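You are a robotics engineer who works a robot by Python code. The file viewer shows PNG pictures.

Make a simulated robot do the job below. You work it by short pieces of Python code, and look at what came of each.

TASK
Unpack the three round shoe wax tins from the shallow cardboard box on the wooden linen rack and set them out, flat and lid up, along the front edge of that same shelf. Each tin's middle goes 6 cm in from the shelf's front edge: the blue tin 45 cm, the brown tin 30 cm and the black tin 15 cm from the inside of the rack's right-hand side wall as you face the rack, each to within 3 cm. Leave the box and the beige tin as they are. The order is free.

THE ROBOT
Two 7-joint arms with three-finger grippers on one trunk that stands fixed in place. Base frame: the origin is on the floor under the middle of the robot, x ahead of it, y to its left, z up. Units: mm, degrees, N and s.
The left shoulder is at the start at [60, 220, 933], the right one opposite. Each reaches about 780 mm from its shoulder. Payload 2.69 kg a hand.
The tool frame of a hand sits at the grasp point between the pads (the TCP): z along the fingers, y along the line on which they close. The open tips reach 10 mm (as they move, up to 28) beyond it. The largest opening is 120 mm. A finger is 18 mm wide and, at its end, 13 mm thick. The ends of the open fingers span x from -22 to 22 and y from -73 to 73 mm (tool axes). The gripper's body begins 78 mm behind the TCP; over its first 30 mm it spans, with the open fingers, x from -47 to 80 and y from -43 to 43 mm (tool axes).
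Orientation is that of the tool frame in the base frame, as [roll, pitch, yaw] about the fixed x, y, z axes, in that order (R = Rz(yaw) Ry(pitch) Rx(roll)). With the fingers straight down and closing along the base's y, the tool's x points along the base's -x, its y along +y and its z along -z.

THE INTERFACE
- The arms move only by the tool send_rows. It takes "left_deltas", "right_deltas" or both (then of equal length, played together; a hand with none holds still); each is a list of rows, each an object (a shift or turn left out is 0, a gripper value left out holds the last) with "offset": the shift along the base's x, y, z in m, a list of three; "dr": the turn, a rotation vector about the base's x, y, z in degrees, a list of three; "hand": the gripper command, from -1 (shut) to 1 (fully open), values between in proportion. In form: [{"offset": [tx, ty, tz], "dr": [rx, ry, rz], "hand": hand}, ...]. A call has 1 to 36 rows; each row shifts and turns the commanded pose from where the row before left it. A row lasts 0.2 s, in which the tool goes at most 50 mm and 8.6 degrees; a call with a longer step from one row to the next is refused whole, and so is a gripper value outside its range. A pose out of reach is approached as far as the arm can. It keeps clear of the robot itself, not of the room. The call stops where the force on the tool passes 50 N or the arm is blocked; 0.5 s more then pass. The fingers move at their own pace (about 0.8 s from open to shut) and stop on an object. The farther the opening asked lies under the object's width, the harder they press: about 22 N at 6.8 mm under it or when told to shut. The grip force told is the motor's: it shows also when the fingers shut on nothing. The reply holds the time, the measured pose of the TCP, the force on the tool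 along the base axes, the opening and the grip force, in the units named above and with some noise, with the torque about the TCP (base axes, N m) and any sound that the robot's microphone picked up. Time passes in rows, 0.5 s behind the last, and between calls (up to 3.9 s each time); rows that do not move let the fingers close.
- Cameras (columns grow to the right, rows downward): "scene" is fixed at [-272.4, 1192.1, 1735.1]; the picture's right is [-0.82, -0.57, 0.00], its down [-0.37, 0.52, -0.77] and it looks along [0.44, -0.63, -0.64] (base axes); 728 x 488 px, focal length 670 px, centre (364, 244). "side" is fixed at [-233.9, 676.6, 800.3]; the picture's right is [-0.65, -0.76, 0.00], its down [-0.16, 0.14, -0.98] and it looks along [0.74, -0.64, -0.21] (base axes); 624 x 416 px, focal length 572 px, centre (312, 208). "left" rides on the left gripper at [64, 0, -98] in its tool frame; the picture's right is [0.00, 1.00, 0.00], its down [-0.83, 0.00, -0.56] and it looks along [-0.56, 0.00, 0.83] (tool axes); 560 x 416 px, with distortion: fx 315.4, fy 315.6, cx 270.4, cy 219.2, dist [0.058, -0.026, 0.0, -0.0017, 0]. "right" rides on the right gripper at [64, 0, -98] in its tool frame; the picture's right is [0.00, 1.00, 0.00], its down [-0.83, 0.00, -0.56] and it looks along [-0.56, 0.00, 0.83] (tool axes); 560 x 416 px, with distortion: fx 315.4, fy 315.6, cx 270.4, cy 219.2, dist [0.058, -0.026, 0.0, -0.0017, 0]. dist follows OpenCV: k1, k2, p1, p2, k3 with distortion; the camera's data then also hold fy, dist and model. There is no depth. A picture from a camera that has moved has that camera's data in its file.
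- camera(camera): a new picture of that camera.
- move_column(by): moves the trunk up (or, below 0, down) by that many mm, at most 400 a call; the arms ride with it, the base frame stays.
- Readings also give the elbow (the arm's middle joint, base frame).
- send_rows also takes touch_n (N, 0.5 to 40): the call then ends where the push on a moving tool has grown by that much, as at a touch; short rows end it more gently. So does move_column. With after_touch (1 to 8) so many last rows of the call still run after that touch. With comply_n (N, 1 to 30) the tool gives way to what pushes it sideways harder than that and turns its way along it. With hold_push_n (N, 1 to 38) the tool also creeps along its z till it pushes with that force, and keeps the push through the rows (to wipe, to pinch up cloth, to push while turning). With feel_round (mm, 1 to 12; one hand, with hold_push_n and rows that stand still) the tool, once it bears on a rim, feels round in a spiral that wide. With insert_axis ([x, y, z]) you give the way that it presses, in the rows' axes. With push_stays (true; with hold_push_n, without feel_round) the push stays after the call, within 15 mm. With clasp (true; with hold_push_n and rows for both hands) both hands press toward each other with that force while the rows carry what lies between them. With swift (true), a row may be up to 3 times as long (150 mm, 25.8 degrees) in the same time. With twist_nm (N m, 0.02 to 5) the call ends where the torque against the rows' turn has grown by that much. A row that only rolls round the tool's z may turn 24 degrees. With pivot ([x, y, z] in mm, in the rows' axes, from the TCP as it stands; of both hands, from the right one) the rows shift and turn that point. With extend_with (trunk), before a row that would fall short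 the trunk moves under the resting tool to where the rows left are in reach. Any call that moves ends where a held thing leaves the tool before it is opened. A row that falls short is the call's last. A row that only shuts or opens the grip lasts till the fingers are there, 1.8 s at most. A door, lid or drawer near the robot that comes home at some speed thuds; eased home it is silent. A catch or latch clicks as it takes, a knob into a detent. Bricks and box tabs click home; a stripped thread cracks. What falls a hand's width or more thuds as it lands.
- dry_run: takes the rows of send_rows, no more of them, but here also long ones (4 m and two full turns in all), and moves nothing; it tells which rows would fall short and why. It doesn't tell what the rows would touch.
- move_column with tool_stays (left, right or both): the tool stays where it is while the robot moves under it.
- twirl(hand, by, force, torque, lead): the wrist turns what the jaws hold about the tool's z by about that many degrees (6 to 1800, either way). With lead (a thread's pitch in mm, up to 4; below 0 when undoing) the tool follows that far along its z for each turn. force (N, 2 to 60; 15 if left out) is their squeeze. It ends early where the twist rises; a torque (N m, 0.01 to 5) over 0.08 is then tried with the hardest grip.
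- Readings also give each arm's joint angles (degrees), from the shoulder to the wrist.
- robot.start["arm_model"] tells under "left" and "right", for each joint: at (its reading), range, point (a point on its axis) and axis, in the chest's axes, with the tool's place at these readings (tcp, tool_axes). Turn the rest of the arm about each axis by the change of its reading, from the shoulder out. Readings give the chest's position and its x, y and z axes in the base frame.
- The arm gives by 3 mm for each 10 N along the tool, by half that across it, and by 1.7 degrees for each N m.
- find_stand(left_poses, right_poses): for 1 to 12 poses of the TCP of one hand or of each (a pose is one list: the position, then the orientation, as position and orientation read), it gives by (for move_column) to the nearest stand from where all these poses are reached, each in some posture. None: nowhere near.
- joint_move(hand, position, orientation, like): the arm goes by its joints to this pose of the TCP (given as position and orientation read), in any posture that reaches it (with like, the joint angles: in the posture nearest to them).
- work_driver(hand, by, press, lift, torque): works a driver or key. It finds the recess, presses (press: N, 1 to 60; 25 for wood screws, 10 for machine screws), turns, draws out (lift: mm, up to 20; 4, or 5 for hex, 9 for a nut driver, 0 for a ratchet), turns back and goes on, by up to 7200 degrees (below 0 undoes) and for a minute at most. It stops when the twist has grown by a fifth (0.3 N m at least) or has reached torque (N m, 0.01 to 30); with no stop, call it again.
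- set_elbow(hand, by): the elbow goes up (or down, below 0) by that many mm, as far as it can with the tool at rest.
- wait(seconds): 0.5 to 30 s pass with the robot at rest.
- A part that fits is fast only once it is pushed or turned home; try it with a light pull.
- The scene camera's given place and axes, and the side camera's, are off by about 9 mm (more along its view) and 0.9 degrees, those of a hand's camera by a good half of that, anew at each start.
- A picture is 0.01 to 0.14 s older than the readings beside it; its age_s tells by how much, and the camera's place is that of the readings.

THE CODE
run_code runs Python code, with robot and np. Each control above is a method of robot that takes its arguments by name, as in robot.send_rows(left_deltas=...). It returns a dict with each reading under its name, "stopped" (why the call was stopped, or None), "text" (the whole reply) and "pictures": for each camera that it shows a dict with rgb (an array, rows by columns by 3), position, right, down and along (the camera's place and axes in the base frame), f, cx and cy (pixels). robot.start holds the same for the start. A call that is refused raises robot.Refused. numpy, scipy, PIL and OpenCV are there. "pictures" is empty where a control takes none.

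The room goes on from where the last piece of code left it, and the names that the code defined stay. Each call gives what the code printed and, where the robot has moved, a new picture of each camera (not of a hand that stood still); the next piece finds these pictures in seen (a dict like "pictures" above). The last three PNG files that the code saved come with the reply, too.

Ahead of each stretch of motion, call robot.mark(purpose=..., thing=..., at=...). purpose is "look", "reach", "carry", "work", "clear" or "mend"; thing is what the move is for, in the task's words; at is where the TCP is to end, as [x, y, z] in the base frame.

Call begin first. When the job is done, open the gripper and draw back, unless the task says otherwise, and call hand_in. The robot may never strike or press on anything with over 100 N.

Request:
begin()

```text
The code runs in /workdir/runs/start0.
t: 0.0
left_position: [424.0, 256.2, 693.6]
left_orientation: [179.9, 0.1, -180.0]
left_ft_force: [0.0, 0.3, 0.4]
left_wrist_torque: [0.02, 0.01, -0.03]
left_opening: 119.9
left_gripper_force: 0.1
left_joint angles: [169.6, 4.2, -3.8, 110.2, -1.4, -29.0, -4.4]
left_elbow: [270.0, 243.9, 1134.5]
right_position: [456.3, -104.9, 750.0]
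right_orientation: [-180.0, 0.2, 180.0]
right_ft_force: [-0.1, -0.5, 0.0]
right_wrist_torque: [-0.02, -0.01, 0.04]
right_opening: 120.0
right_gripper_force: 0.1
right_joint angles: [167.5, 3.9, 26.9, 96.7, -28.1, -48.4, 37.6]
right_elbow: [274.3, -229.0, 1129.6]
trunk travel left (down, up): [-305.0, 133.0]
chest position: [42.8, -0.4, 942.3]
chest axes: [[0.8644, 0.0, -0.5029], [0.0, 1.0, 0.0], [0.5029, 0.0, 0.8644]]
at 0 s; pictures: scene, right, left, side
```

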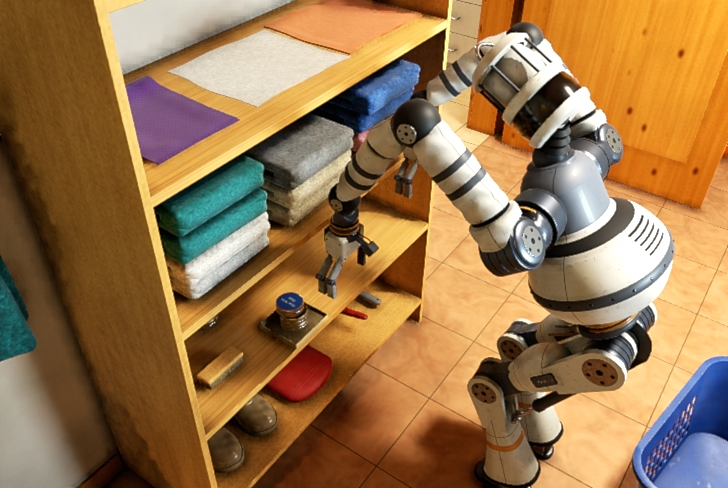

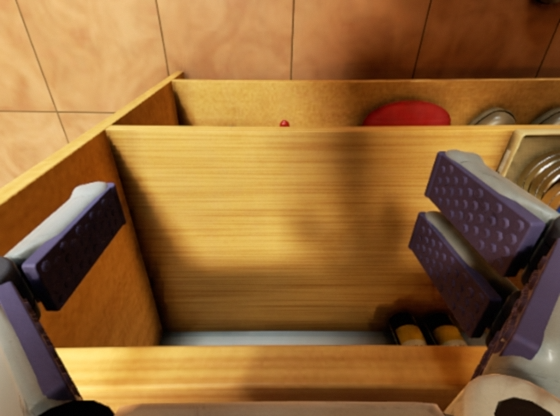

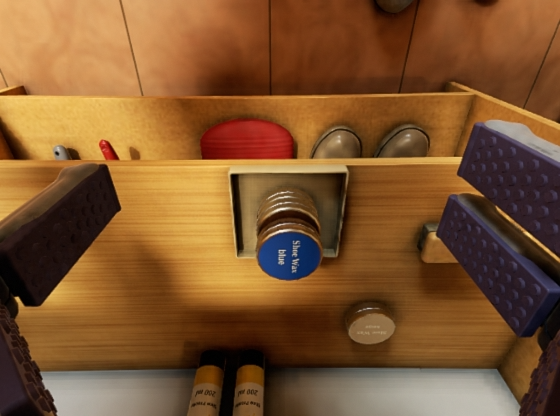

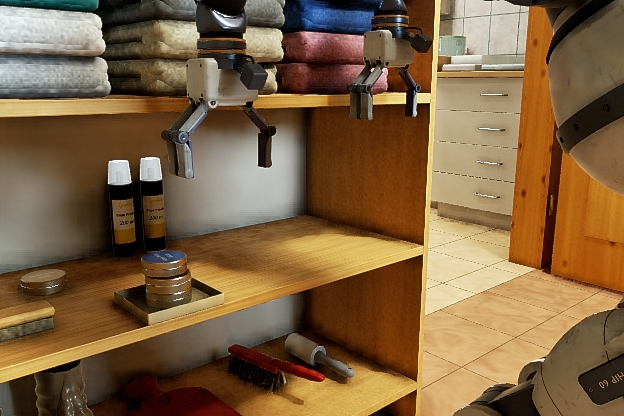

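```python
from PIL import Image
import cv2
S=robot.start
print(S.keys())
P=S['pictures']
for k,p in P.items():
    print(k,{a:(np.round(b,4).tolist() if a!='rgb' and not isinstance(b,str) else None) for a,b in p.items()})
def crop(p,box,s,name):
    im=Image.fromarray(p['rgb']).crop(box)
    im=im.resize((im.width*s,im.height*s),Image.BICUBIC); im.save(name)
crop(P['side'],(90,220,250,340),7,'a.png')
crop(P['left'],(200,140,380,300),6,'b.png')
crop(P['scene'],(240,270,350,360),9,'c.png')
print(S['arm_model'])
```

```text
dict_keys(['stopped', 'text', 't', 'left_position', 'left_orientation', 'left_ft_force', 'left_wrist_torque', 'left_opening', 'left_gripper_force', 'left_joint angles', 'left_elbow', 'right_position', 'right_orientation', 'right_ft_force', 'right_wrist_torque', 'right_opening', 'right_gripper_force', 'right_joint angles', 'right_elbow', 'trunk travel left (down, up)', 'chest position', 'chest axes', 'pictures', 'arm_model'])
scene {'position': [-272.4, 1192.1, 1735.1], 'right': [-0.8188, -0.574, 0.0], 'down': [-0.3673, 0.5239, -0.7685], 'along': [0.4412, -0.6293, -0.6398], 'f': 670.4, 'cx': 364.0, 'cy': 244.0, 'age_s': 0.043, 'rgb': None}
right {'position': [393.3, -105.7, 847.7], 'right': [-0.0053, 1.0, -0.0016], 'down': [0.8307, 0.0053, 0.5568], 'along': [0.5568, 0.0016, -0.8307], 'f': 315.4, 'cx': 270.4, 'cy': 219.2, 'fy': 315.6, 'dist': [0.058, -0.026, 0.0, -0.0017, 0.0], 'model': None, 'age_s': 0.036, 'rgb': None}
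left {'position': [361.9, 257.6, 790.0], 'right': [0.0052, 1.0, 0.0], 'down': [0.8314, -0.0043, 0.5558], 'along': [0.5558, -0.0029, -0.8314], 'f': 315.4, 'cx': 270.4, 'cy': 219.2, 'fy': 315.6, 'dist': [0.058, -0.026, 0.0, -0.0017, 0.0], 'model': None, 'age_s': 0.028, 'rgb': None}
side {'position': [-233.9, 676.6, 800.3], 'right': [-0.6541, -0.7564, 0.0], 'down': [-0.1603, 0.1386, -0.9773], 'along': [0.7392, -0.6393, -0.2119], 'f': 571.5, 'cx': 312.0, 'cy': 208.0, 'age_s': 0.045, 'rgb': None}
{'left': {'at': [169.58, 4.22, -3.84, 110.2, -1.44, -29.02, -4.4], 'range': [[-66.0, 170.0], [-23.0, 147.0], [-147.0, 147.0], [2.0, 144.0], [-164.0, 164.0], [-115.0, 115.0], [-172.0, 172.0]], 'point': [[20.0, 154.2, 0.0], [20.0, 220.2, 0.0], [35.8, 226.6, 85.7], [100.3, 243.5, 280.4], [188.5, 249.3, 260.5], [345.3, 256.1, 166.9], [372.9, 256.1, 119.3]], 'axis': [[0.0, -1.0, 0.0], [-0.9835, 0.0, 0.1809], [-0.1804, -0.0736, -0.9808], [-0.0791, 0.9951, -0.0601], [-0.8579, -0.0372, 0.5125], [0.0663, -0.9971, 0.0385], [-0.5029, 0.0, 0.8643]], 'slides': [False, False, False, False, False, False, False], 'tcp': [456.1, 256.1, -23.6], 'tool_axes': [[-0.8643, 0.0001, -0.5029], [0.0001, 1.0, 0.0001], [0.5029, 0.0, -0.8643]]}, 'right': {'at': [167.47, 3.92, 26.89, 96.68, -28.08, -48.37, 37.59], 'range': [[-66.0, 170.0], [-23.0, 147.0], [-147.0, 147.0], [2.0, 144.0], [-164.0, 164.0], [-115.0, 115.0], [-172.0, 172.0]], 'point': [[20.0, -154.2, 0.0], [20.0, -220.2, 0.0], [38.9, -226.2, 85.1], [107.9, -227.3, 279.0], [189.6, -188.5, 282.1], [344.3, -105.2, 231.7], [372.0, -105.2, 184.2]], 'axis': [[0.0, -1.0, 0.0], [0.9762, 0.0, -0.217], [0.2164, -0.0683, 0.9739], [-0.4282, 0.8898, 0.1576], [0.8462, 0.456, -0.2756], [0.5271, -0.7923, 0.3074], [0.5037, 0.0, -0.8639]], 'slides': [False, False, False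, False, False, False, False], 'tcp': [455.3, -105.2, 41.3], 'tool_axes': [[-0.8639, -0.0001, -0.5037], [-0.0001, 1.0, -0.0001], [0.5037, 0.0, -0.8639]]}}
at 0 s; pictures: a.png, b.png, c.png
```

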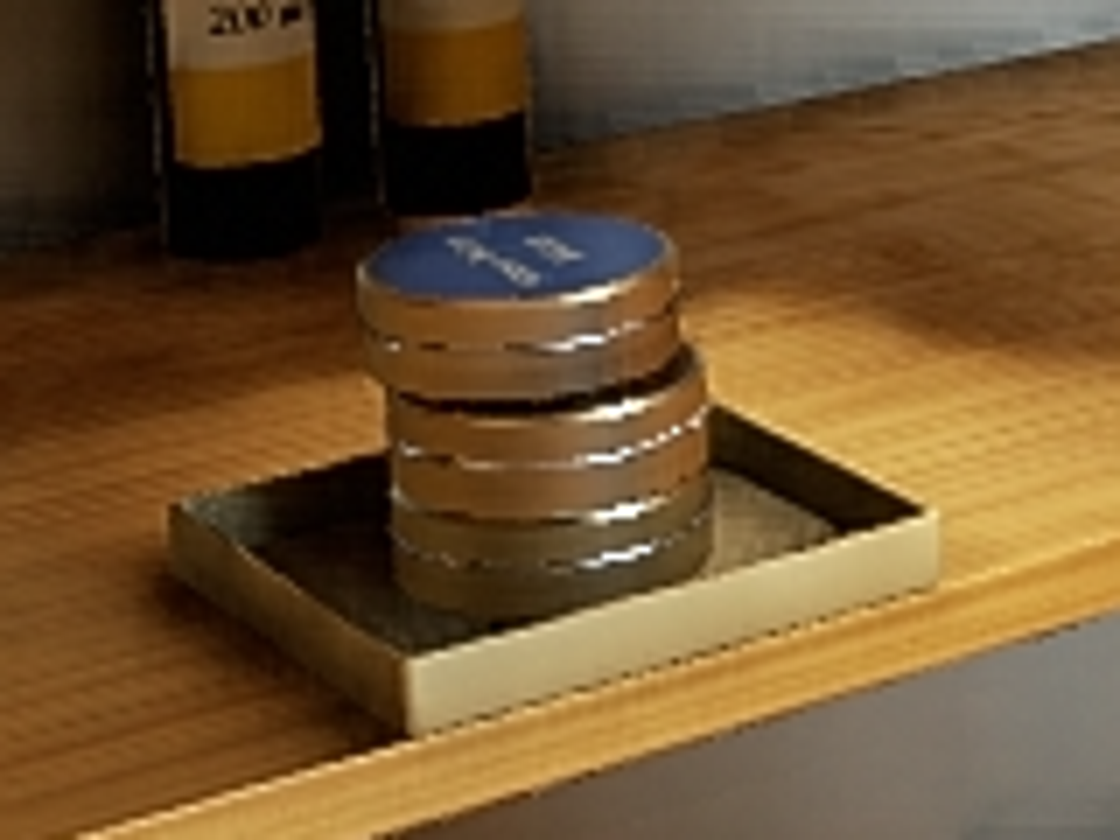

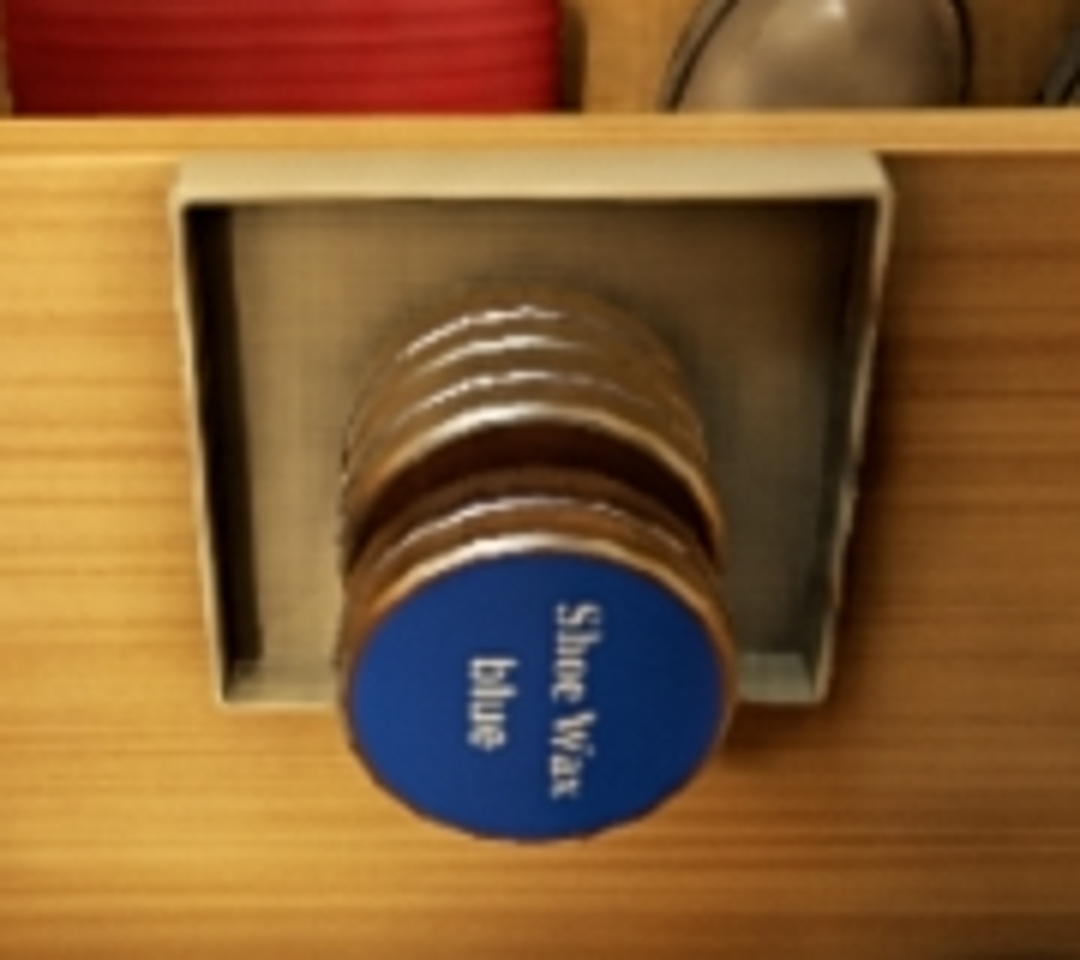

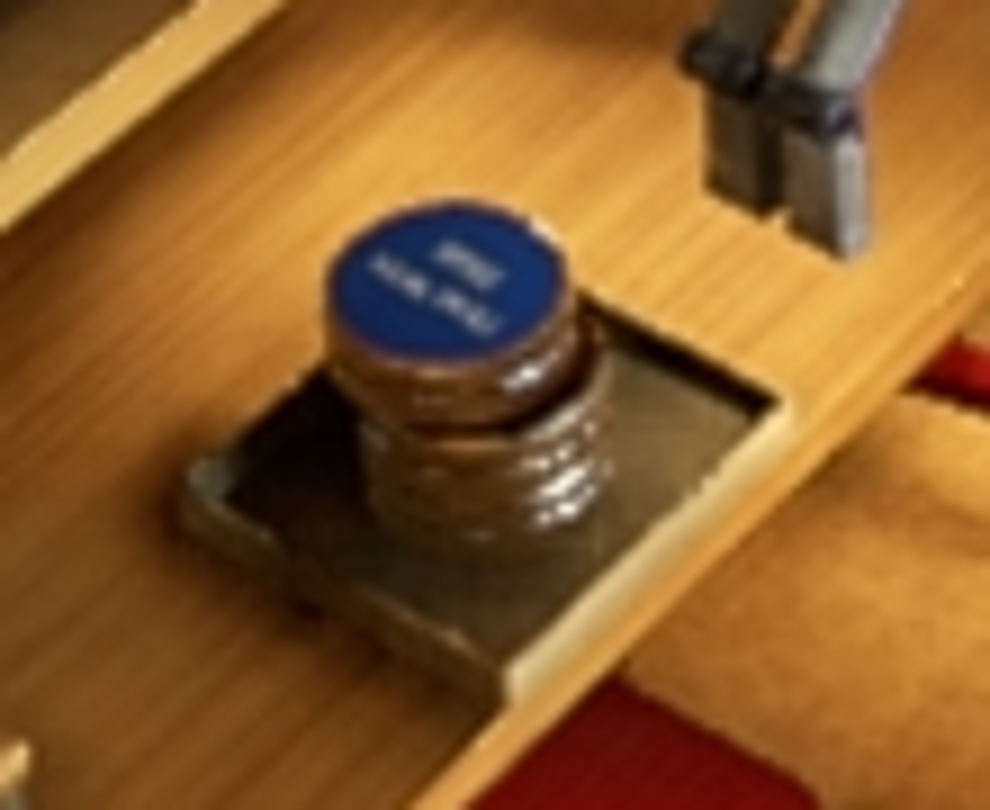

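```python
def Kmat(p): return np.array([[p['f'],0,p['cx']],[0,p.get('fy',p['f']),p['cy']],[0,0,1.]])
def Rm(p): return np.array([p['right'],p['down'],p['along']],float)
def ray(p,uv):
    d=np.array(p.get('dist',[0]*5),float)
    n=cv2.undistortPoints(np.array([[uv]],float),Kmat(p),d)[0,0]
    v=Rm(p).T@np.array([n[0],n[1],1.]); return np.array(p['position'],float),v/np.linalg.norm(v)
def proj(p,X):
    X=np.atleast_2d(np.array(X,float)); c=(X-np.array(p['position']))@Rm(p).T
    d=np.array(p.get('dist',[0]*5),float)
    return cv2.projectPoints(c,np.zeros(3),np.zeros(3),Kmat(p),d)[0][:,0]
def tri(obs):
    A=np.zeros((3,3));b=np.zeros(3)
    for p,uv in obs:
        o,v=ray(p,uv);M=np.eye(3)-np.outer(v,v);A+=M;b+=M@o
    X=np.linalg.solve(A,b)
    return X.round(1),[ (proj(p,X)[0]-uv).round(1).tolist() for p,uv in obs]
def onp(p,uv,val,ax=2):
    o,v=ray(p,uv);return (o+v*(val-o[ax])/v[ax]).round(1)
sd=lambda x,y:(90+x/7-.5,220+y/7-.5)
lf=lambda x,y:(200+x/6-.5,140+y/6-.5)
sc=lambda x,y:(240+x/9-.5,270+y/9-.5)
print('blue top',tri([(P['side'],sd(518,256)),(P['left'],lf(537,696)),(P['scene'],sc(447,282))]))
print('box front left top',tri([(P['side'],sd(408,662)),(P['left'],lf(886,194)),(P['scene'],sc(508,675))]))
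print('box front right top',tri([(P['side'],sd(936,513)),(P['left'],lf(176,200)),(P['scene'],sc(790,402))]))
print('box back left top',tri([(P['side'],sd(170,503)),(P['left'],lf(824,704)),(P['scene'],sc(188,470))]))
crop(P['side'],(290,70,460,280),5,'a.png')
crop(P['right'],(0,0,560,416),2,'b.png')
crop(P['scene'],(130,130,460,470),3,'c.png')
```

```text
blue top (array([594. , 282. , 520.8]), [[-1.9, 5.0], [4.3, 2.4], [2.5, -3.3]])
box front left top (array([520.7, 348.5, 461.8]), [[-2.9, 5.9], [3.7, 2.8], [2.7, -3.5]])
box front right top (array([520.3, 217. , 463.1]), [[-1.4, 5.0], [6.6, 2.6], [3.0, -4.0]])
box back left top (array([643.7, 348.1, 465.1]), [[-1.9, 3.5], [1.7, 1.9], [1.7, -2.0]])
at 0 s; pictures: a.png, b.png, c.png
```

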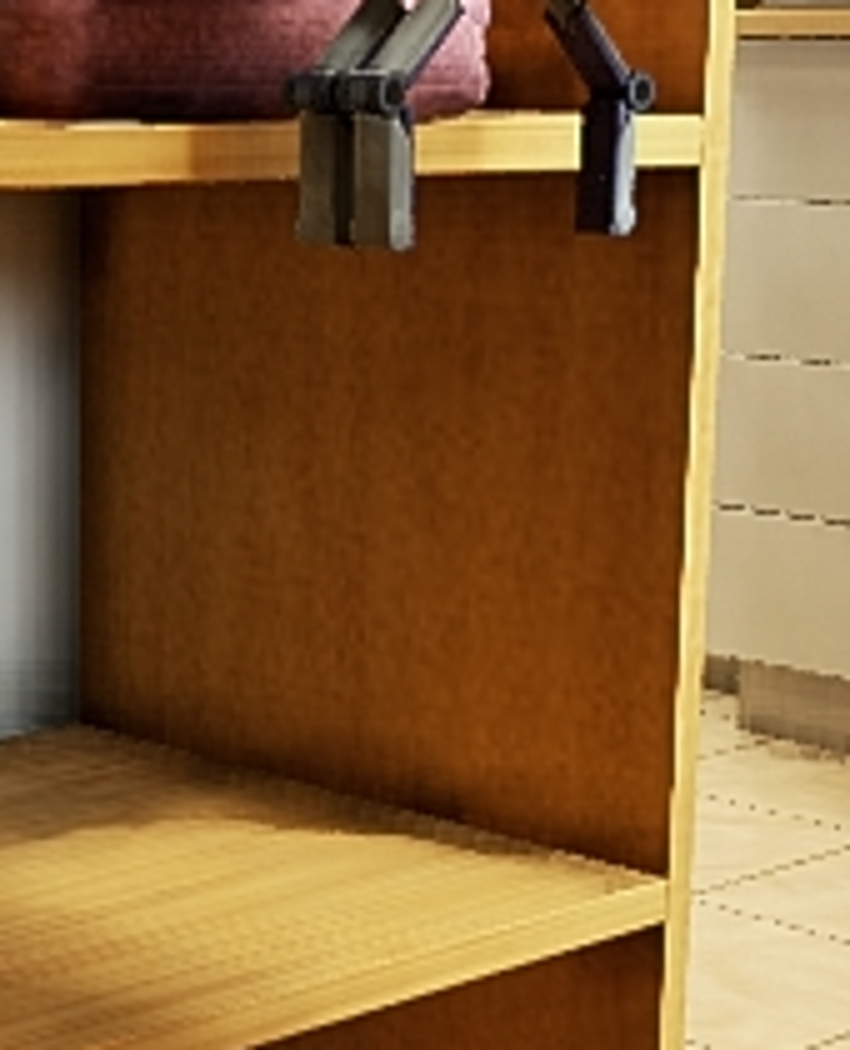

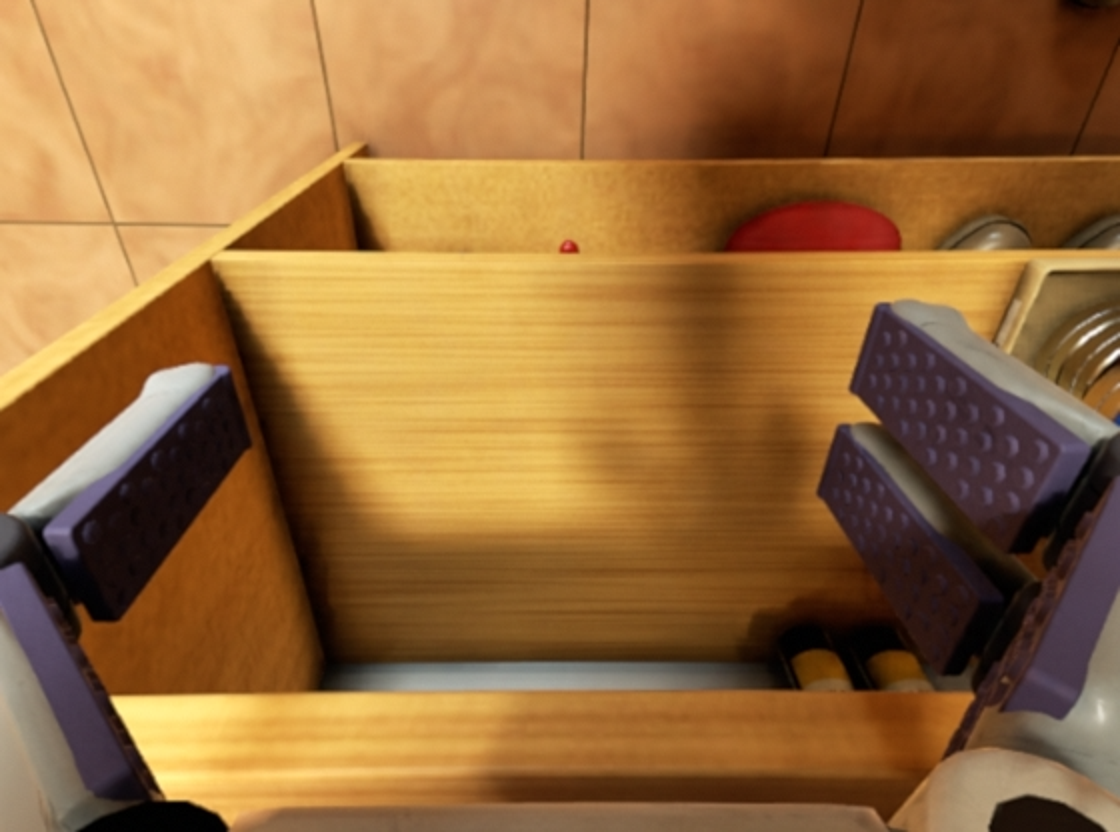

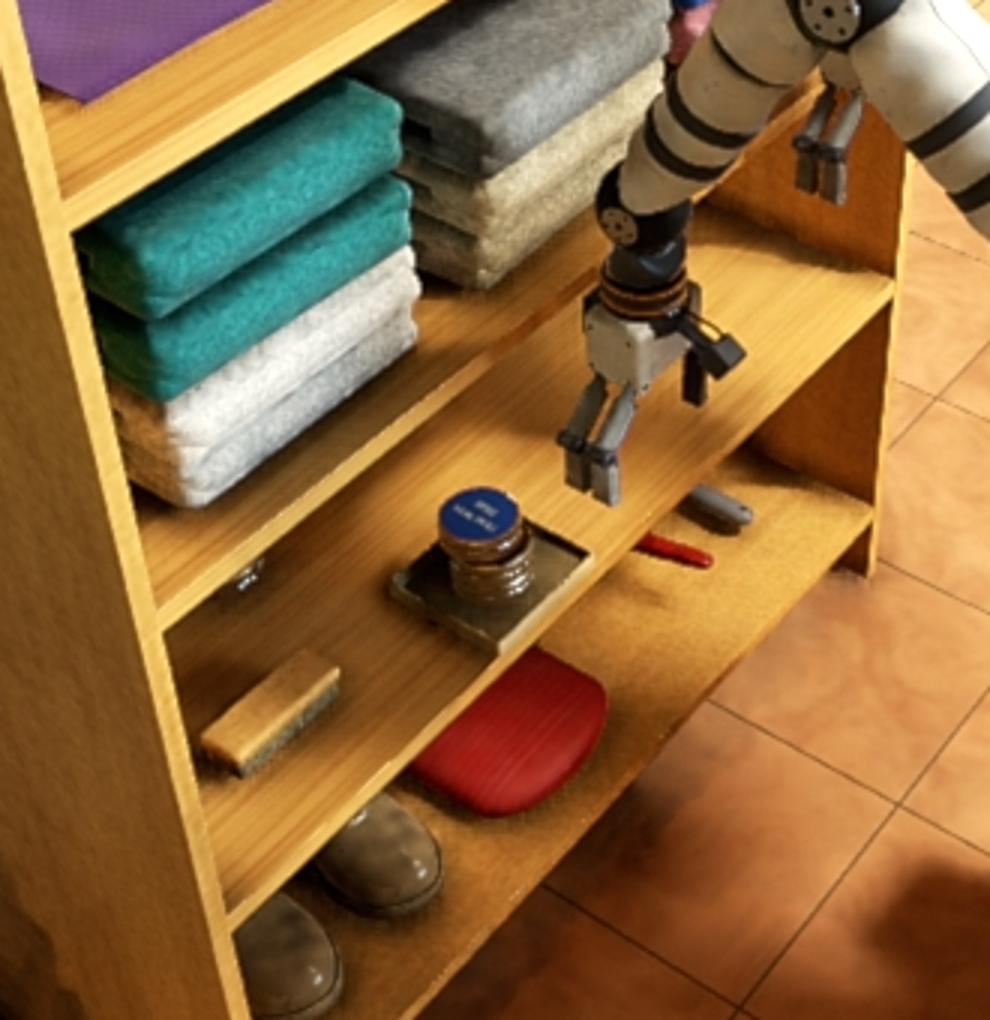

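```python
from PIL import ImageDraw
def grid(p,box,s,step=10,pts=None):
    im=Image.fromarray(p['rgb']).crop(box); im=im.resize((im.width*s,im.height*s),Image.BICUBIC)
    d=ImageDraw.Draw(im)
    for x in range((box[0]//step+1)*step,box[2],step):
        X=(x-box[0]+.5)*s; d.line([X,0,X,8],fill='cyan'); d.text((X-8,9),str(x),fill='cyan')
        for y in range((box[1]//step+1)*step,box[3],step):
            Y=(y-box[1]+.5)*s; d.ellipse([X-1,Y-1,X+1,Y+1],fill='cyan')
    for y in range((box[1]//step+1)*step,box[3],step):
        Y=(y-box[1]+.5)*s; d.line([0,Y,8,Y],fill='cyan'); d.text((9,Y-5),str(y),fill='cyan')
    if pts is not None:
        for u,v in pts:
            X=(u-box[0]+.5)*s;Y=(v-box[1]+.5)*s; d.line([X-5,Y,X+5,Y],fill='red');d.line([X,Y-5,X,Y+5],fill='red')
    return im
from scipy.spatial.transform import Rotation as Ro
def tips(pos,ori):
    R=Ro.from_euler('xyz',ori,degrees=True).as_matrix()
    L=np.array([[22,73,10],[-22,73,10],[22,60,10],[9,-60,10],[-9,-60,10],[9,-73,10]])
    return np.array(pos)+L@R.T
TL=tips(S['left_position'],S['left_orientation']);TR=tips(S['right_position'],S['right_orientation'])
print(TL,TR)
print(proj(P['side'],TL),proj(P['side'],TR),proj(P['scene'],TL),proj(P['scene'],TR))
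grid(P['side'],(150,0,300,200),6,pts=proj(P['side'],TL)).save('a.png')
grid(P['side'],(330,0,450,140),7,pts=proj(P['side'],TR)).save('b.png')
grid(P['scene'],(300,150,440,310),7,pts=np.r_[proj(P['scene'],TL),proj(P['scene'],TR)]).save('c.png')
```

```text
[[402.01726439 329.2173421  683.68904201]
 [446.01719738 329.2173421  683.76583646]
 [402.01730399 316.2173619  683.66635278]
 [415.01764974 196.21754467 683.47960296]
 [433.01762232 196.21754467 683.51101887]
 [415.01768934 183.21756447 683.45691373]] [[ 434.33504055  -31.9         739.92326659]
 [ 478.33477248  -31.9         740.07685525]
 [ 434.33504055  -44.9         739.92326659]
 [ 447.33496135 -164.9         739.96864506]
 [ 465.33485168 -164.9         740.03147679]
 [ 447.33496135 -177.9         739.96864506]]
[[189.87052305 179.20352869]
 [173.21956524 175.01646555]
 [199.02034745 178.13124661]
 [268.97549898 168.25841387]
 [261.51159685 166.87871873]
 [276.26630719 167.42097885]] [[370.84547146 120.8723513 ]
 [352.34102964 119.57652378]
 [376.14564907 120.5566313 ]
 [415.48603467 117.54643783]
 [407.89506435 117.09518769]
 [419.96510034 117.28484452]] [[338.78422302 291.94853461]
 [323.34379518 284.24769257]
 [342.20802185 288.6969293 ]
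 [367.67190187 258.19536491]
 [361.51966124 255.36381321]
 [370.75839599 255.29624227]] [[412.32674352 190.93708749]
 [397.89383142 185.24775176]
 [414.99451969 188.54457825]
 [434.29517014 165.94359044]
 [428.54877563 163.82482545]
 [436.73269084 163.78141265]]
at 0 s; pictures: a.png, b.png, c.png
```

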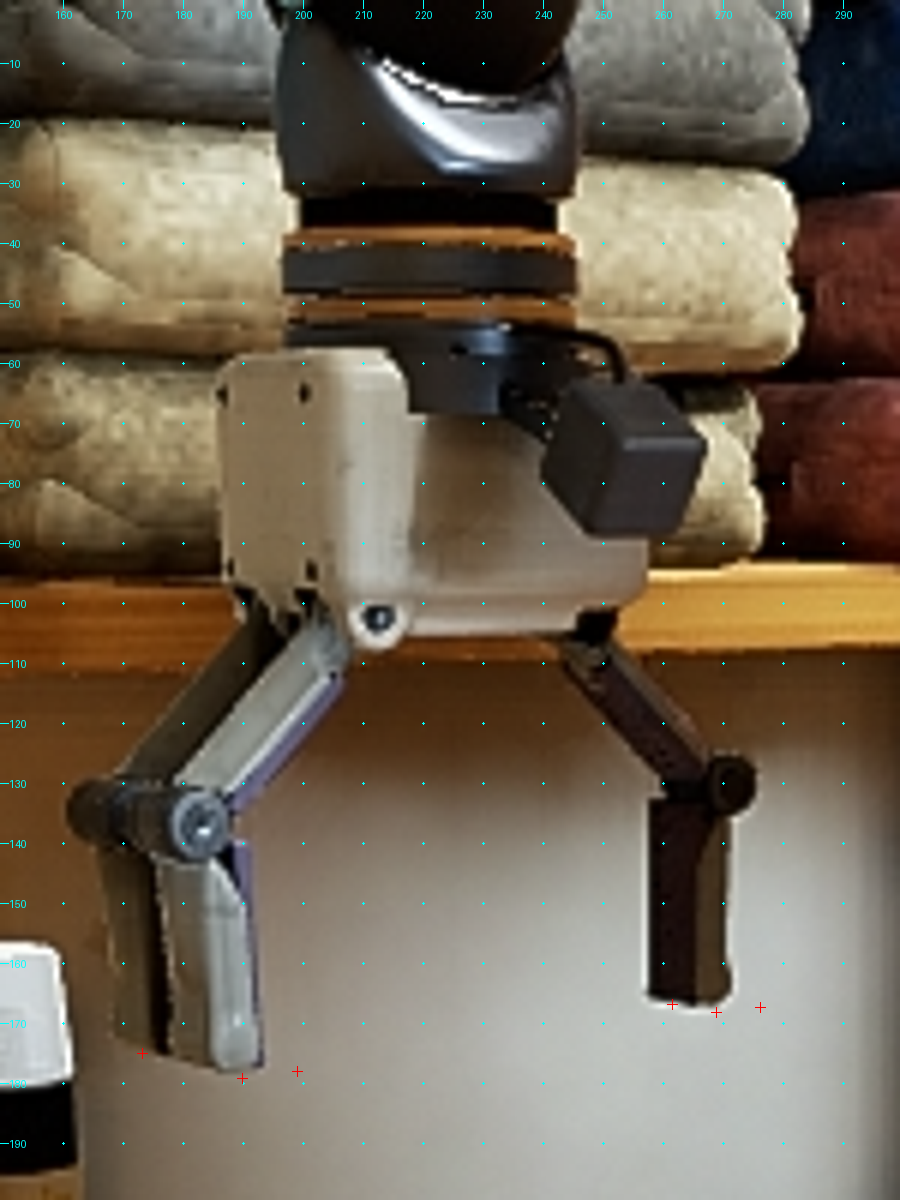

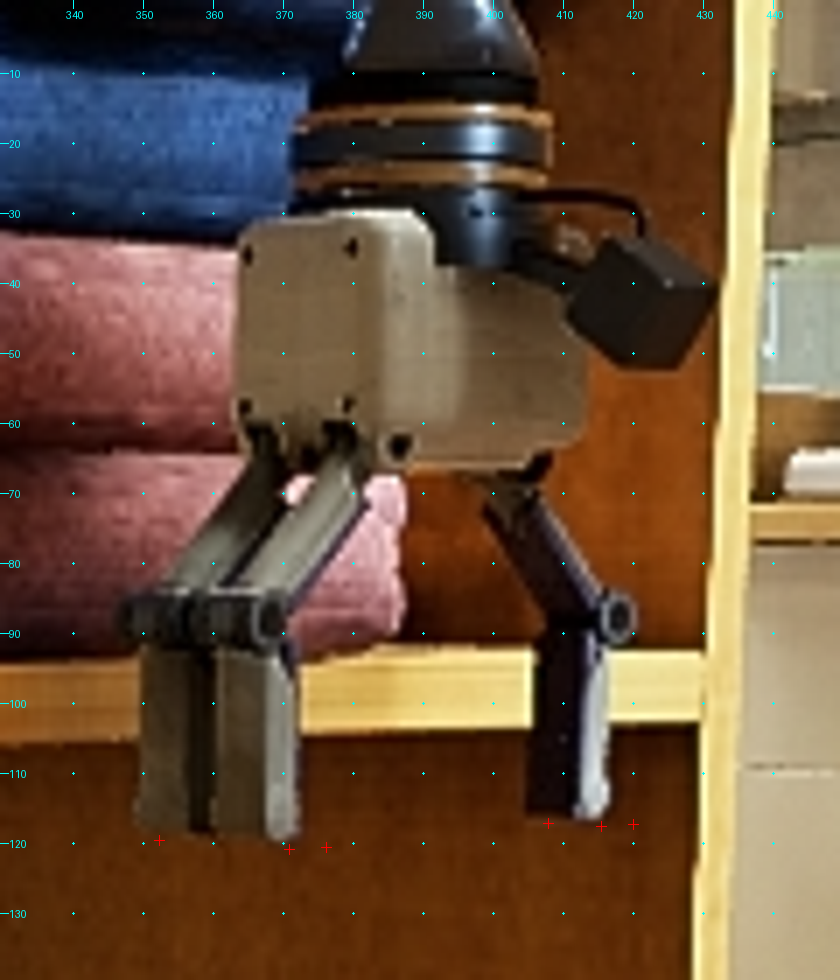

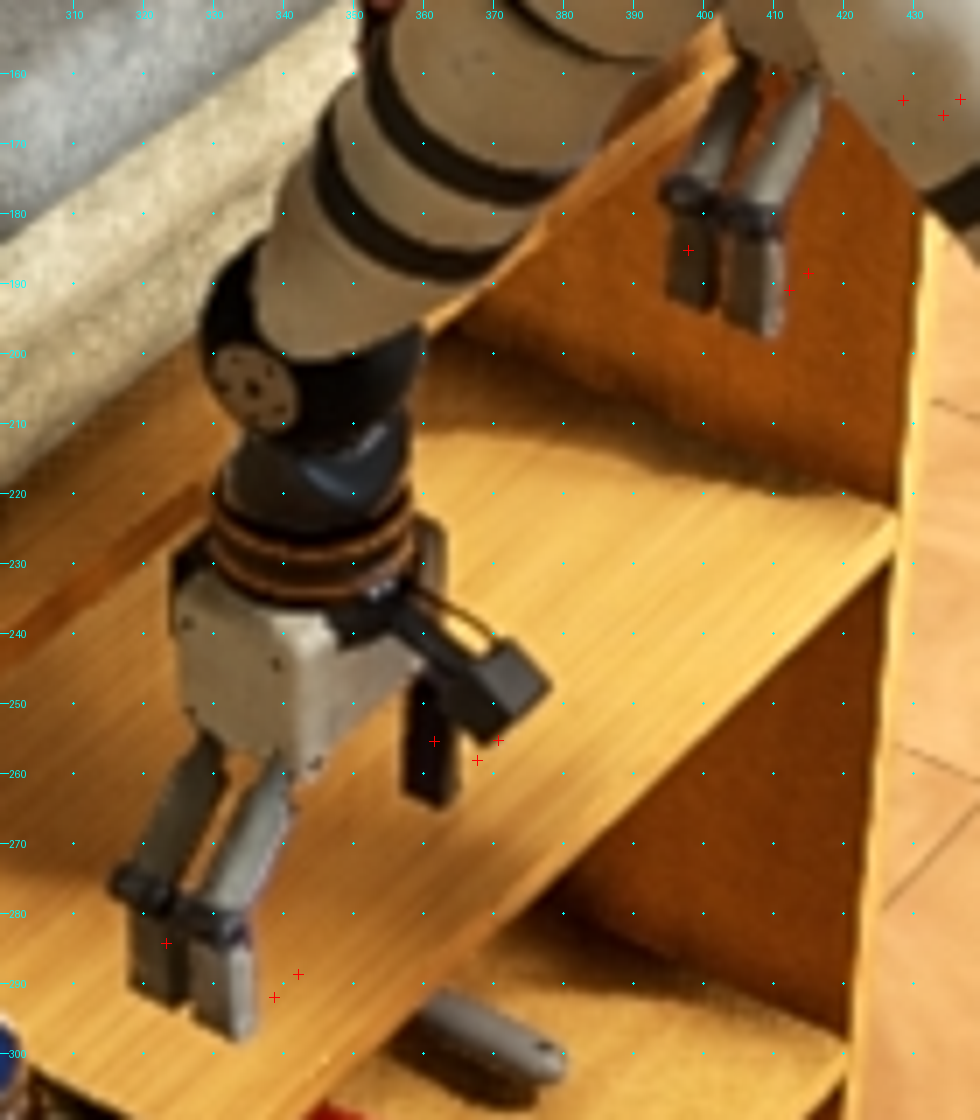

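```python
def mosaic(ims,cols,name):
    w=max(i.width for i in ims);h=max(i.height for i in ims)
    M=Image.new('RGB',(w*cols,h*((len(ims)+cols-1)//cols)))
    for k,i in enumerate(ims): M.paste(i,((k%cols)*w,(k//cols)*h))
    M.save(name)
def at(p,u,v,r=24,s=8): return grid(p,(u-r,v-r,u+r,v+r),s)
mosaic([at(P['right'],110,132),at(P['right'],176,80),at(P['right'],163,333),at(P['right'],516,135),at(P['right'],285,124),at(P['right'],412,330),at(P['left'],475,93),at(P['left'],497,368),at(P['left'],104,146)],3,'a.png')
mosaic([at(P['side'],423,247),at(P['side'],306,214),at(P['side'],416,385),at(P['side'],320,377),at(P['side'],24,370),at(P['side'],24,108),at(P['side'],43,280,28,7),at(P['side'],425,98),at(P['side'],148,320)],3,'b.png')
mosaic([at(P['scene'],206,437),at(P['scene'],183,335),at(P['scene'],420,302),at(P['scene'],364,317),at(P['scene'],152,200),at(P['scene'],447,25),at(P['left'],371,325,32,6),at(P['left'],24,95),at(P['left'],450,90)],3,'c.png')
```

```text
at 0 s; pictures: a.png, b.png, c.png
```

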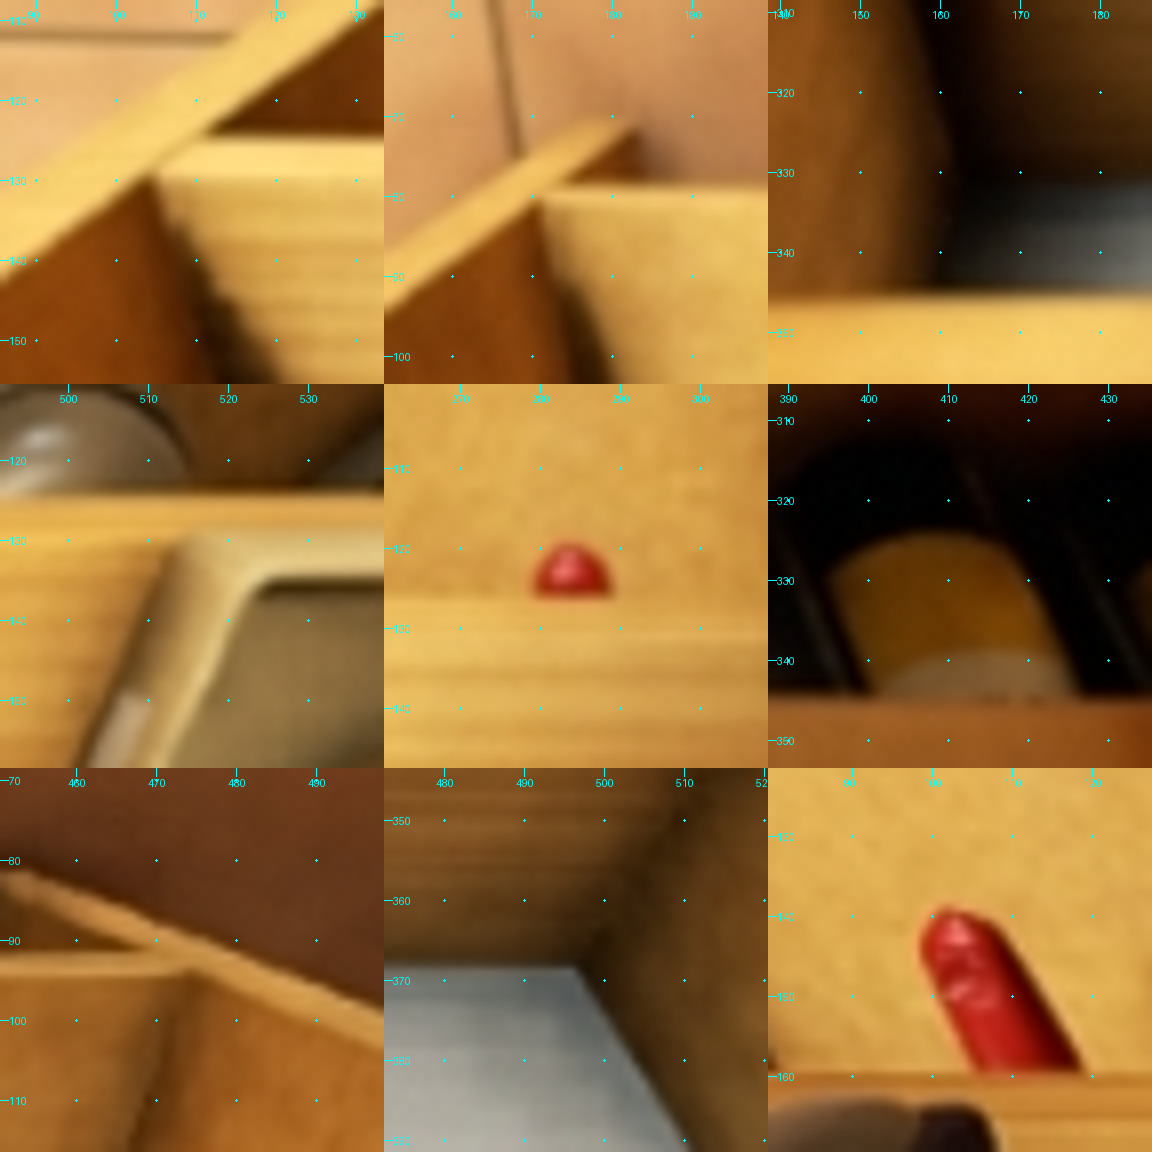

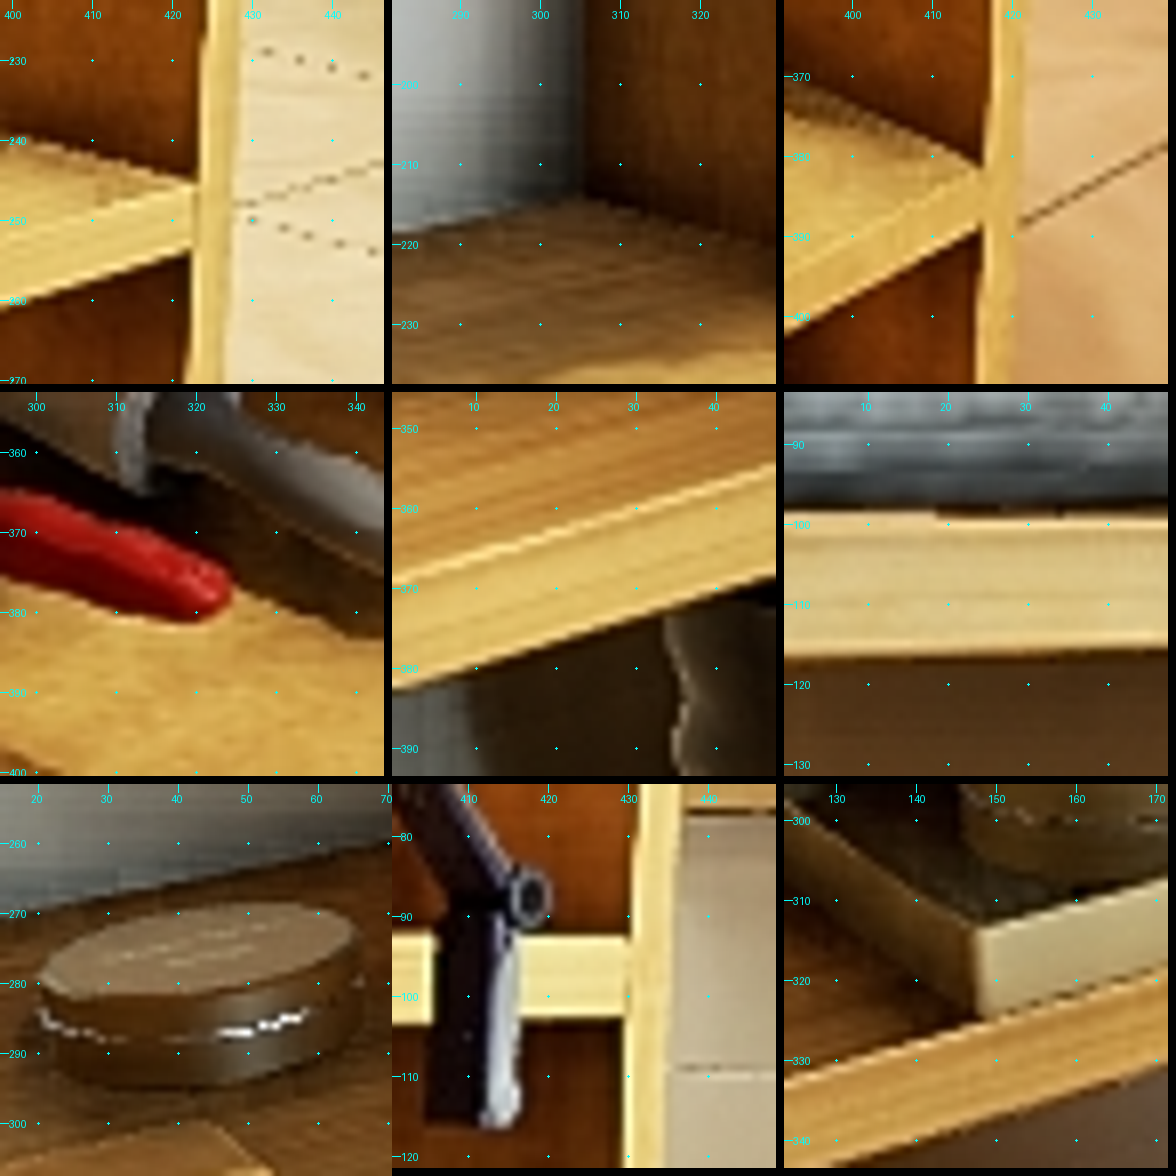

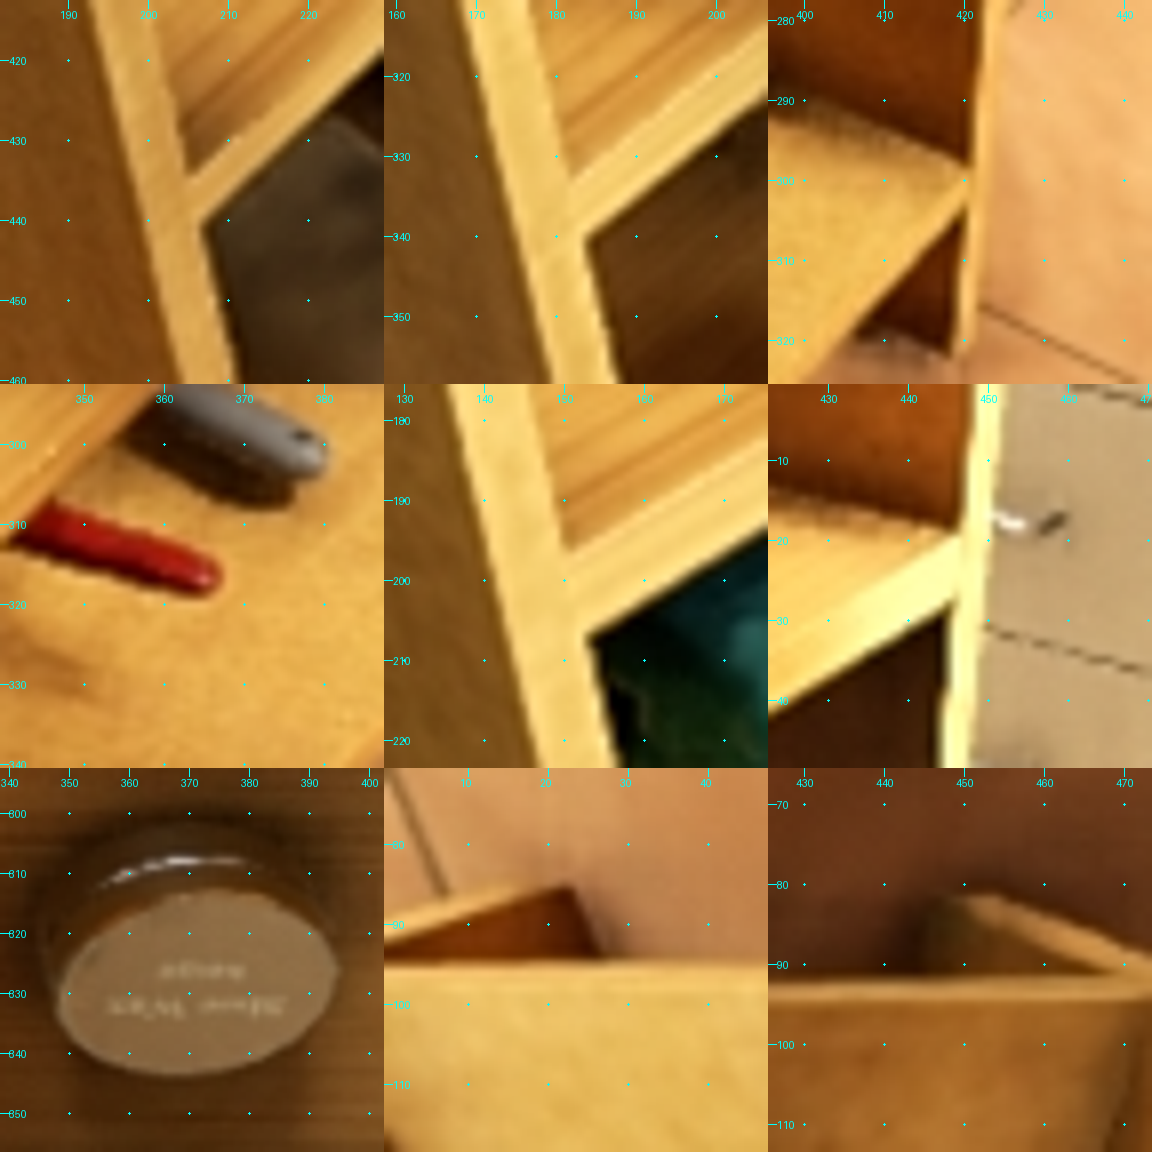

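```python
from scipy.optimize import least_squares
cams=['scene','side','left','right']
def corr(p,c):
    q=dict(p); R=Rm(p); U,_,Vt=np.linalg.svd(R); R=U@Vt
    q['position']=np.array(p['position'])+R.T@c[:3]
    R2=Ro.from_rotvec(c[3:],degrees=True).as_matrix()@R
    q['right'],q['down'],q['along']=R2; return q
G0=dict(xf=520,yr=-310,yl=600,xb=900,z0=130,z1=450,z2=790,z3=1130,t=20,a=0)
def rk(g,x,y,z):
    return np.array([x+g['a']*1e-3*y,y-g['a']*1e-3*(x-520),z])
pts={
 'fr1':(lambda g:rk(g,g['xf'],g['yr'],g['z1']),{'right':(104.7,129.7),'side':(423.2,245.3),'scene':(427.3,222.5)}),
 'fr1b':(lambda g:rk(g,g['xf'],g['yr'],g['z1']-g['t']),{'right':(111,124.4),'side':(422.5,253.8),'scene':(426.6,228.5)}),
 'br1':(lambda g:rk(g,g['xb'],g['yr'],g['z1']),{'right':(162,331.3),'side':(305.3,214)}),
 'bl1':(lambda g:rk(g,g['xb'],g['yl'],g['z1']),{'left':(496.5,368.2)}),
 'fr0':(lambda g:rk(g,g['xf'],g['yr'],g['z0']),{'right':(171,80.8),'side':(416.4,381.5),'scene':(420.7,298.6)}),
 'fr0b':(lambda g:rk(g,g['xf'],g['yr'],g['z0']-g['t']),{'right':(173.5,78.4),'side':(416.2,389),'scene':(420.2,303.5)}),
 'frf':(lambda g:rk(g,g['xf'],g['yr'],0),{'right':(183,71.4),'left':(22.8,85),'scene':(418.6,322.3)}),
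 'fl0':(lambda g:rk(g,g['xf'],g['yl'],g['z0']),{'left':(474.8,94)}),
 'flf':(lambda g:rk(g,g['xf'],g['yl'],0),{'left':(447.5,81.5)}),
 'fl1':(lambda g:rk(g,g['xf'],g['yl'],g['z1']),{'scene':(204.7,434.8)}),
 'fl1b':(lambda g:rk(g,g['xf'],g['yl'],g['z1']-g['t']),{'scene':(206.5,440.7)}),
 'fl2':(lambda g:rk(g,g['xf'],g['yl'],g['z2']),{'scene':(181.7,333)}),
 'fl2b':(lambda g:rk(g,g['xf'],g['yl'],g['z2']-g['t']),{'scene':(183.5,340.3)}),
 'fr2':(lambda g:rk(g,g['xf'],g['yr'],g['z2']),{'side':(430.2,92.8)}),
 'fr2b':(lambda g:rk(g,g['xf'],g['yr'],g['z2']-g['t']),{'side':(429.4,102.5)}),
 'fl3b':(lambda g:rk(g,g['xf'],g['yl'],g['z3']-g['t']),{'scene':(152.6,207)}),
 'fr3b':(lambda g:rk(g,g['xf'],g['yr'],g['z3']-g['t']),{'scene':(445.5,27.3)}),
}
free={'blue':{'side':sd(518,256),'left':lf(537,696),'scene':sc(447,282)},
 'bfl':{'side':sd(408,660),'left':lf(888,194),'scene':sc(508,675)},
 'bfr':{'side':sd(936,513),'left':lf(174,198),'scene':sc(790,402),'right':(521.5,133)},
 'bbl':{'side':sd(170,503),'left':lf(824,704),'scene':sc(188,470)},
 'beige':{'side':(43,275.2),'left':(371.3,328.3)},
 'red':{'side':(321,377.5),'left':(102.7,143),'scene':(365,316.6),'right':(283.7,123)}}
known=[('side',TL[0],(185.2,177.7)),('side',TL[1],(168.5,173.5)),('side',TL[2],(193.7,177)),('side',TL[3],(265.3,167)),('side',TL[4],(257.5,165.7)),
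('side',TR[0],(367.7,119.5)),('side',TR[1],(349,118)),('side',TR[2],(372.6,119)),('side',TR[3],(412,116.3)),('side',TR[4],(404.6,115.7)),
('scene',TL[0],(333.5,298.6)),('scene',TL[1],(318,290.8)),('scene',TL[3],(362.7,265.3)),('scene',TL[4],(356.7,262.5)),('scene',TR[0],(409,198)),('scene',TR[1],(394.4,192.2))]
# points on lines along y : (cam,uv,xkey,z fn)
lines=[('side',(10,379.6),'xf',lambda g:g['z1']-g['t']),('side',(10,116.5),'xf',lambda g:g['z2']-g['t']),('left',(120,159.5),'xf',lambda g:g['z1']-g['t']),('left',lf(1000,111),'xf',lambda g:g['z1']-g['t']),('right',(520,124),'xf',lambda g:g['z1']-g['t']),('right',(284,126),'xf',lambda g:g['z1']-g['t']),('right',(170,345.4),'xf',lambda g:g['z2']-g['t']),('right',(430,344.4),'xf',lambda g:g['z2']-g['t'])]
gk=list(G0);fk=list(free)
x0=np.r_[np.zeros(24),[G0[k] for k in gk],np.concatenate([tri([(P[c],uv) for c,uv in free[k].items()])[0] for k in fk])]
def unpack(x):
    C={c:x[6*i:6*i+6] for i,c in enumerate(cams)}
    g=dict(zip(gk,x[24:24+len(gk)]));F=dict(zip(fk,x[24+len(gk):].reshape(-1,3)));return C,g,F
def res(x):
    C,g,F=unpack(x);Q={c:corr(P[c],C[c]) for c in cams};r=[]
    for c in cams:
        s=1 if c in('scene','side') else .55
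        r+=list(C[c]/(np.array([6,6,9,.6,.6,.6])*s))
    for k,(fn,o) in pts.items():
        for c,uv in o.items(): r+=list((proj(Q[c],fn(g))[0]-uv)/.6)
    for k,o in free.items():
        for c,uv in o.items(): r+=list((proj(Q[c],F[k])[0]-uv)/.6)
    for c,X,uv in known: r+=list((proj(Q[c],X)[0]-uv)/.8)
    for c,uv,xk,zf in lines:
        o,v=ray(Q[c],uv);A=rk(g,g[xk],0,zf(g));d=rk(g,g[xk],1,zf(g))-A
        n=np.cross(A-o,d);n/=np.linalg.norm(n);r.append(n@v*Q[c]['f']/.6)
    return np.array(r)
sol=least_squares(res,x0,diff_step=None)
C,g,F=unpack(sol.x);sg=np.sqrt(np.diag(np.linalg.inv(sol.jac.T@sol.jac)))
print(np.sqrt(np.mean(sol.fun**2)),np.abs(sol.fun).max())
print({k:v.round(2) for k,v in C.items()});print({k:round(v,1) for k,v in g.items()});print({k:v.round(1) for k,v in F.items()});print(sg[24:].round(1))
Q={c:corr(P[c],C[c]) for c in cams}
```

```text
0.5119905563489644 2.21208541335263
{'scene': array([ 3.05, -0.84,  1.  , -0.56, -0.28,  0.78]), 'side': array([ 3.12, -1.73,  0.95,  0.24, -0.2 ,  0.17]), 'left': array([-3.04,  2.84,  7.14, -0.03,  0.12, -0.01]), 'right': array([ 1.51,  0.02, -4.63, -0.36, -0.34, -0.21])}
{'xf': np.float64(520.5), 'yr': np.float64(-311.1), 'yl': np.float64(656.7), 'xb': np.float64(919.4), 'z0': np.float64(118.2), 'z1': np.float64(449.2), 'z2': np.float64(780.6), 'z3': np.float64(1101.2), 't': np.float64(20.5), 'a': np.float64(-3.5)}
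{'blue': array([589.8, 272.8, 524.9]), 'bfl': array([518.8, 337.9, 466.4]), 'bfr': array([519.5, 206.5, 465.6]), 'bbl': array([639.6, 338.8, 468.3]), 'beige': array([779.5, 406.3, 472.3]), 'red': array([588.8, -71.8, 186.6])}
[1.1 1.6 1.5 2.1 1.6 0.9 0.9 1.9 0.7 2.2 1.8 1.2 1.3 1.5 1.1 1.2 1.3 1.2
 1.1 1.8 1.3 1.4 2.8 1.5 1.7 1.6 1.7 2. ]
at 0 s; pictures: none, as the robot has not moved
```

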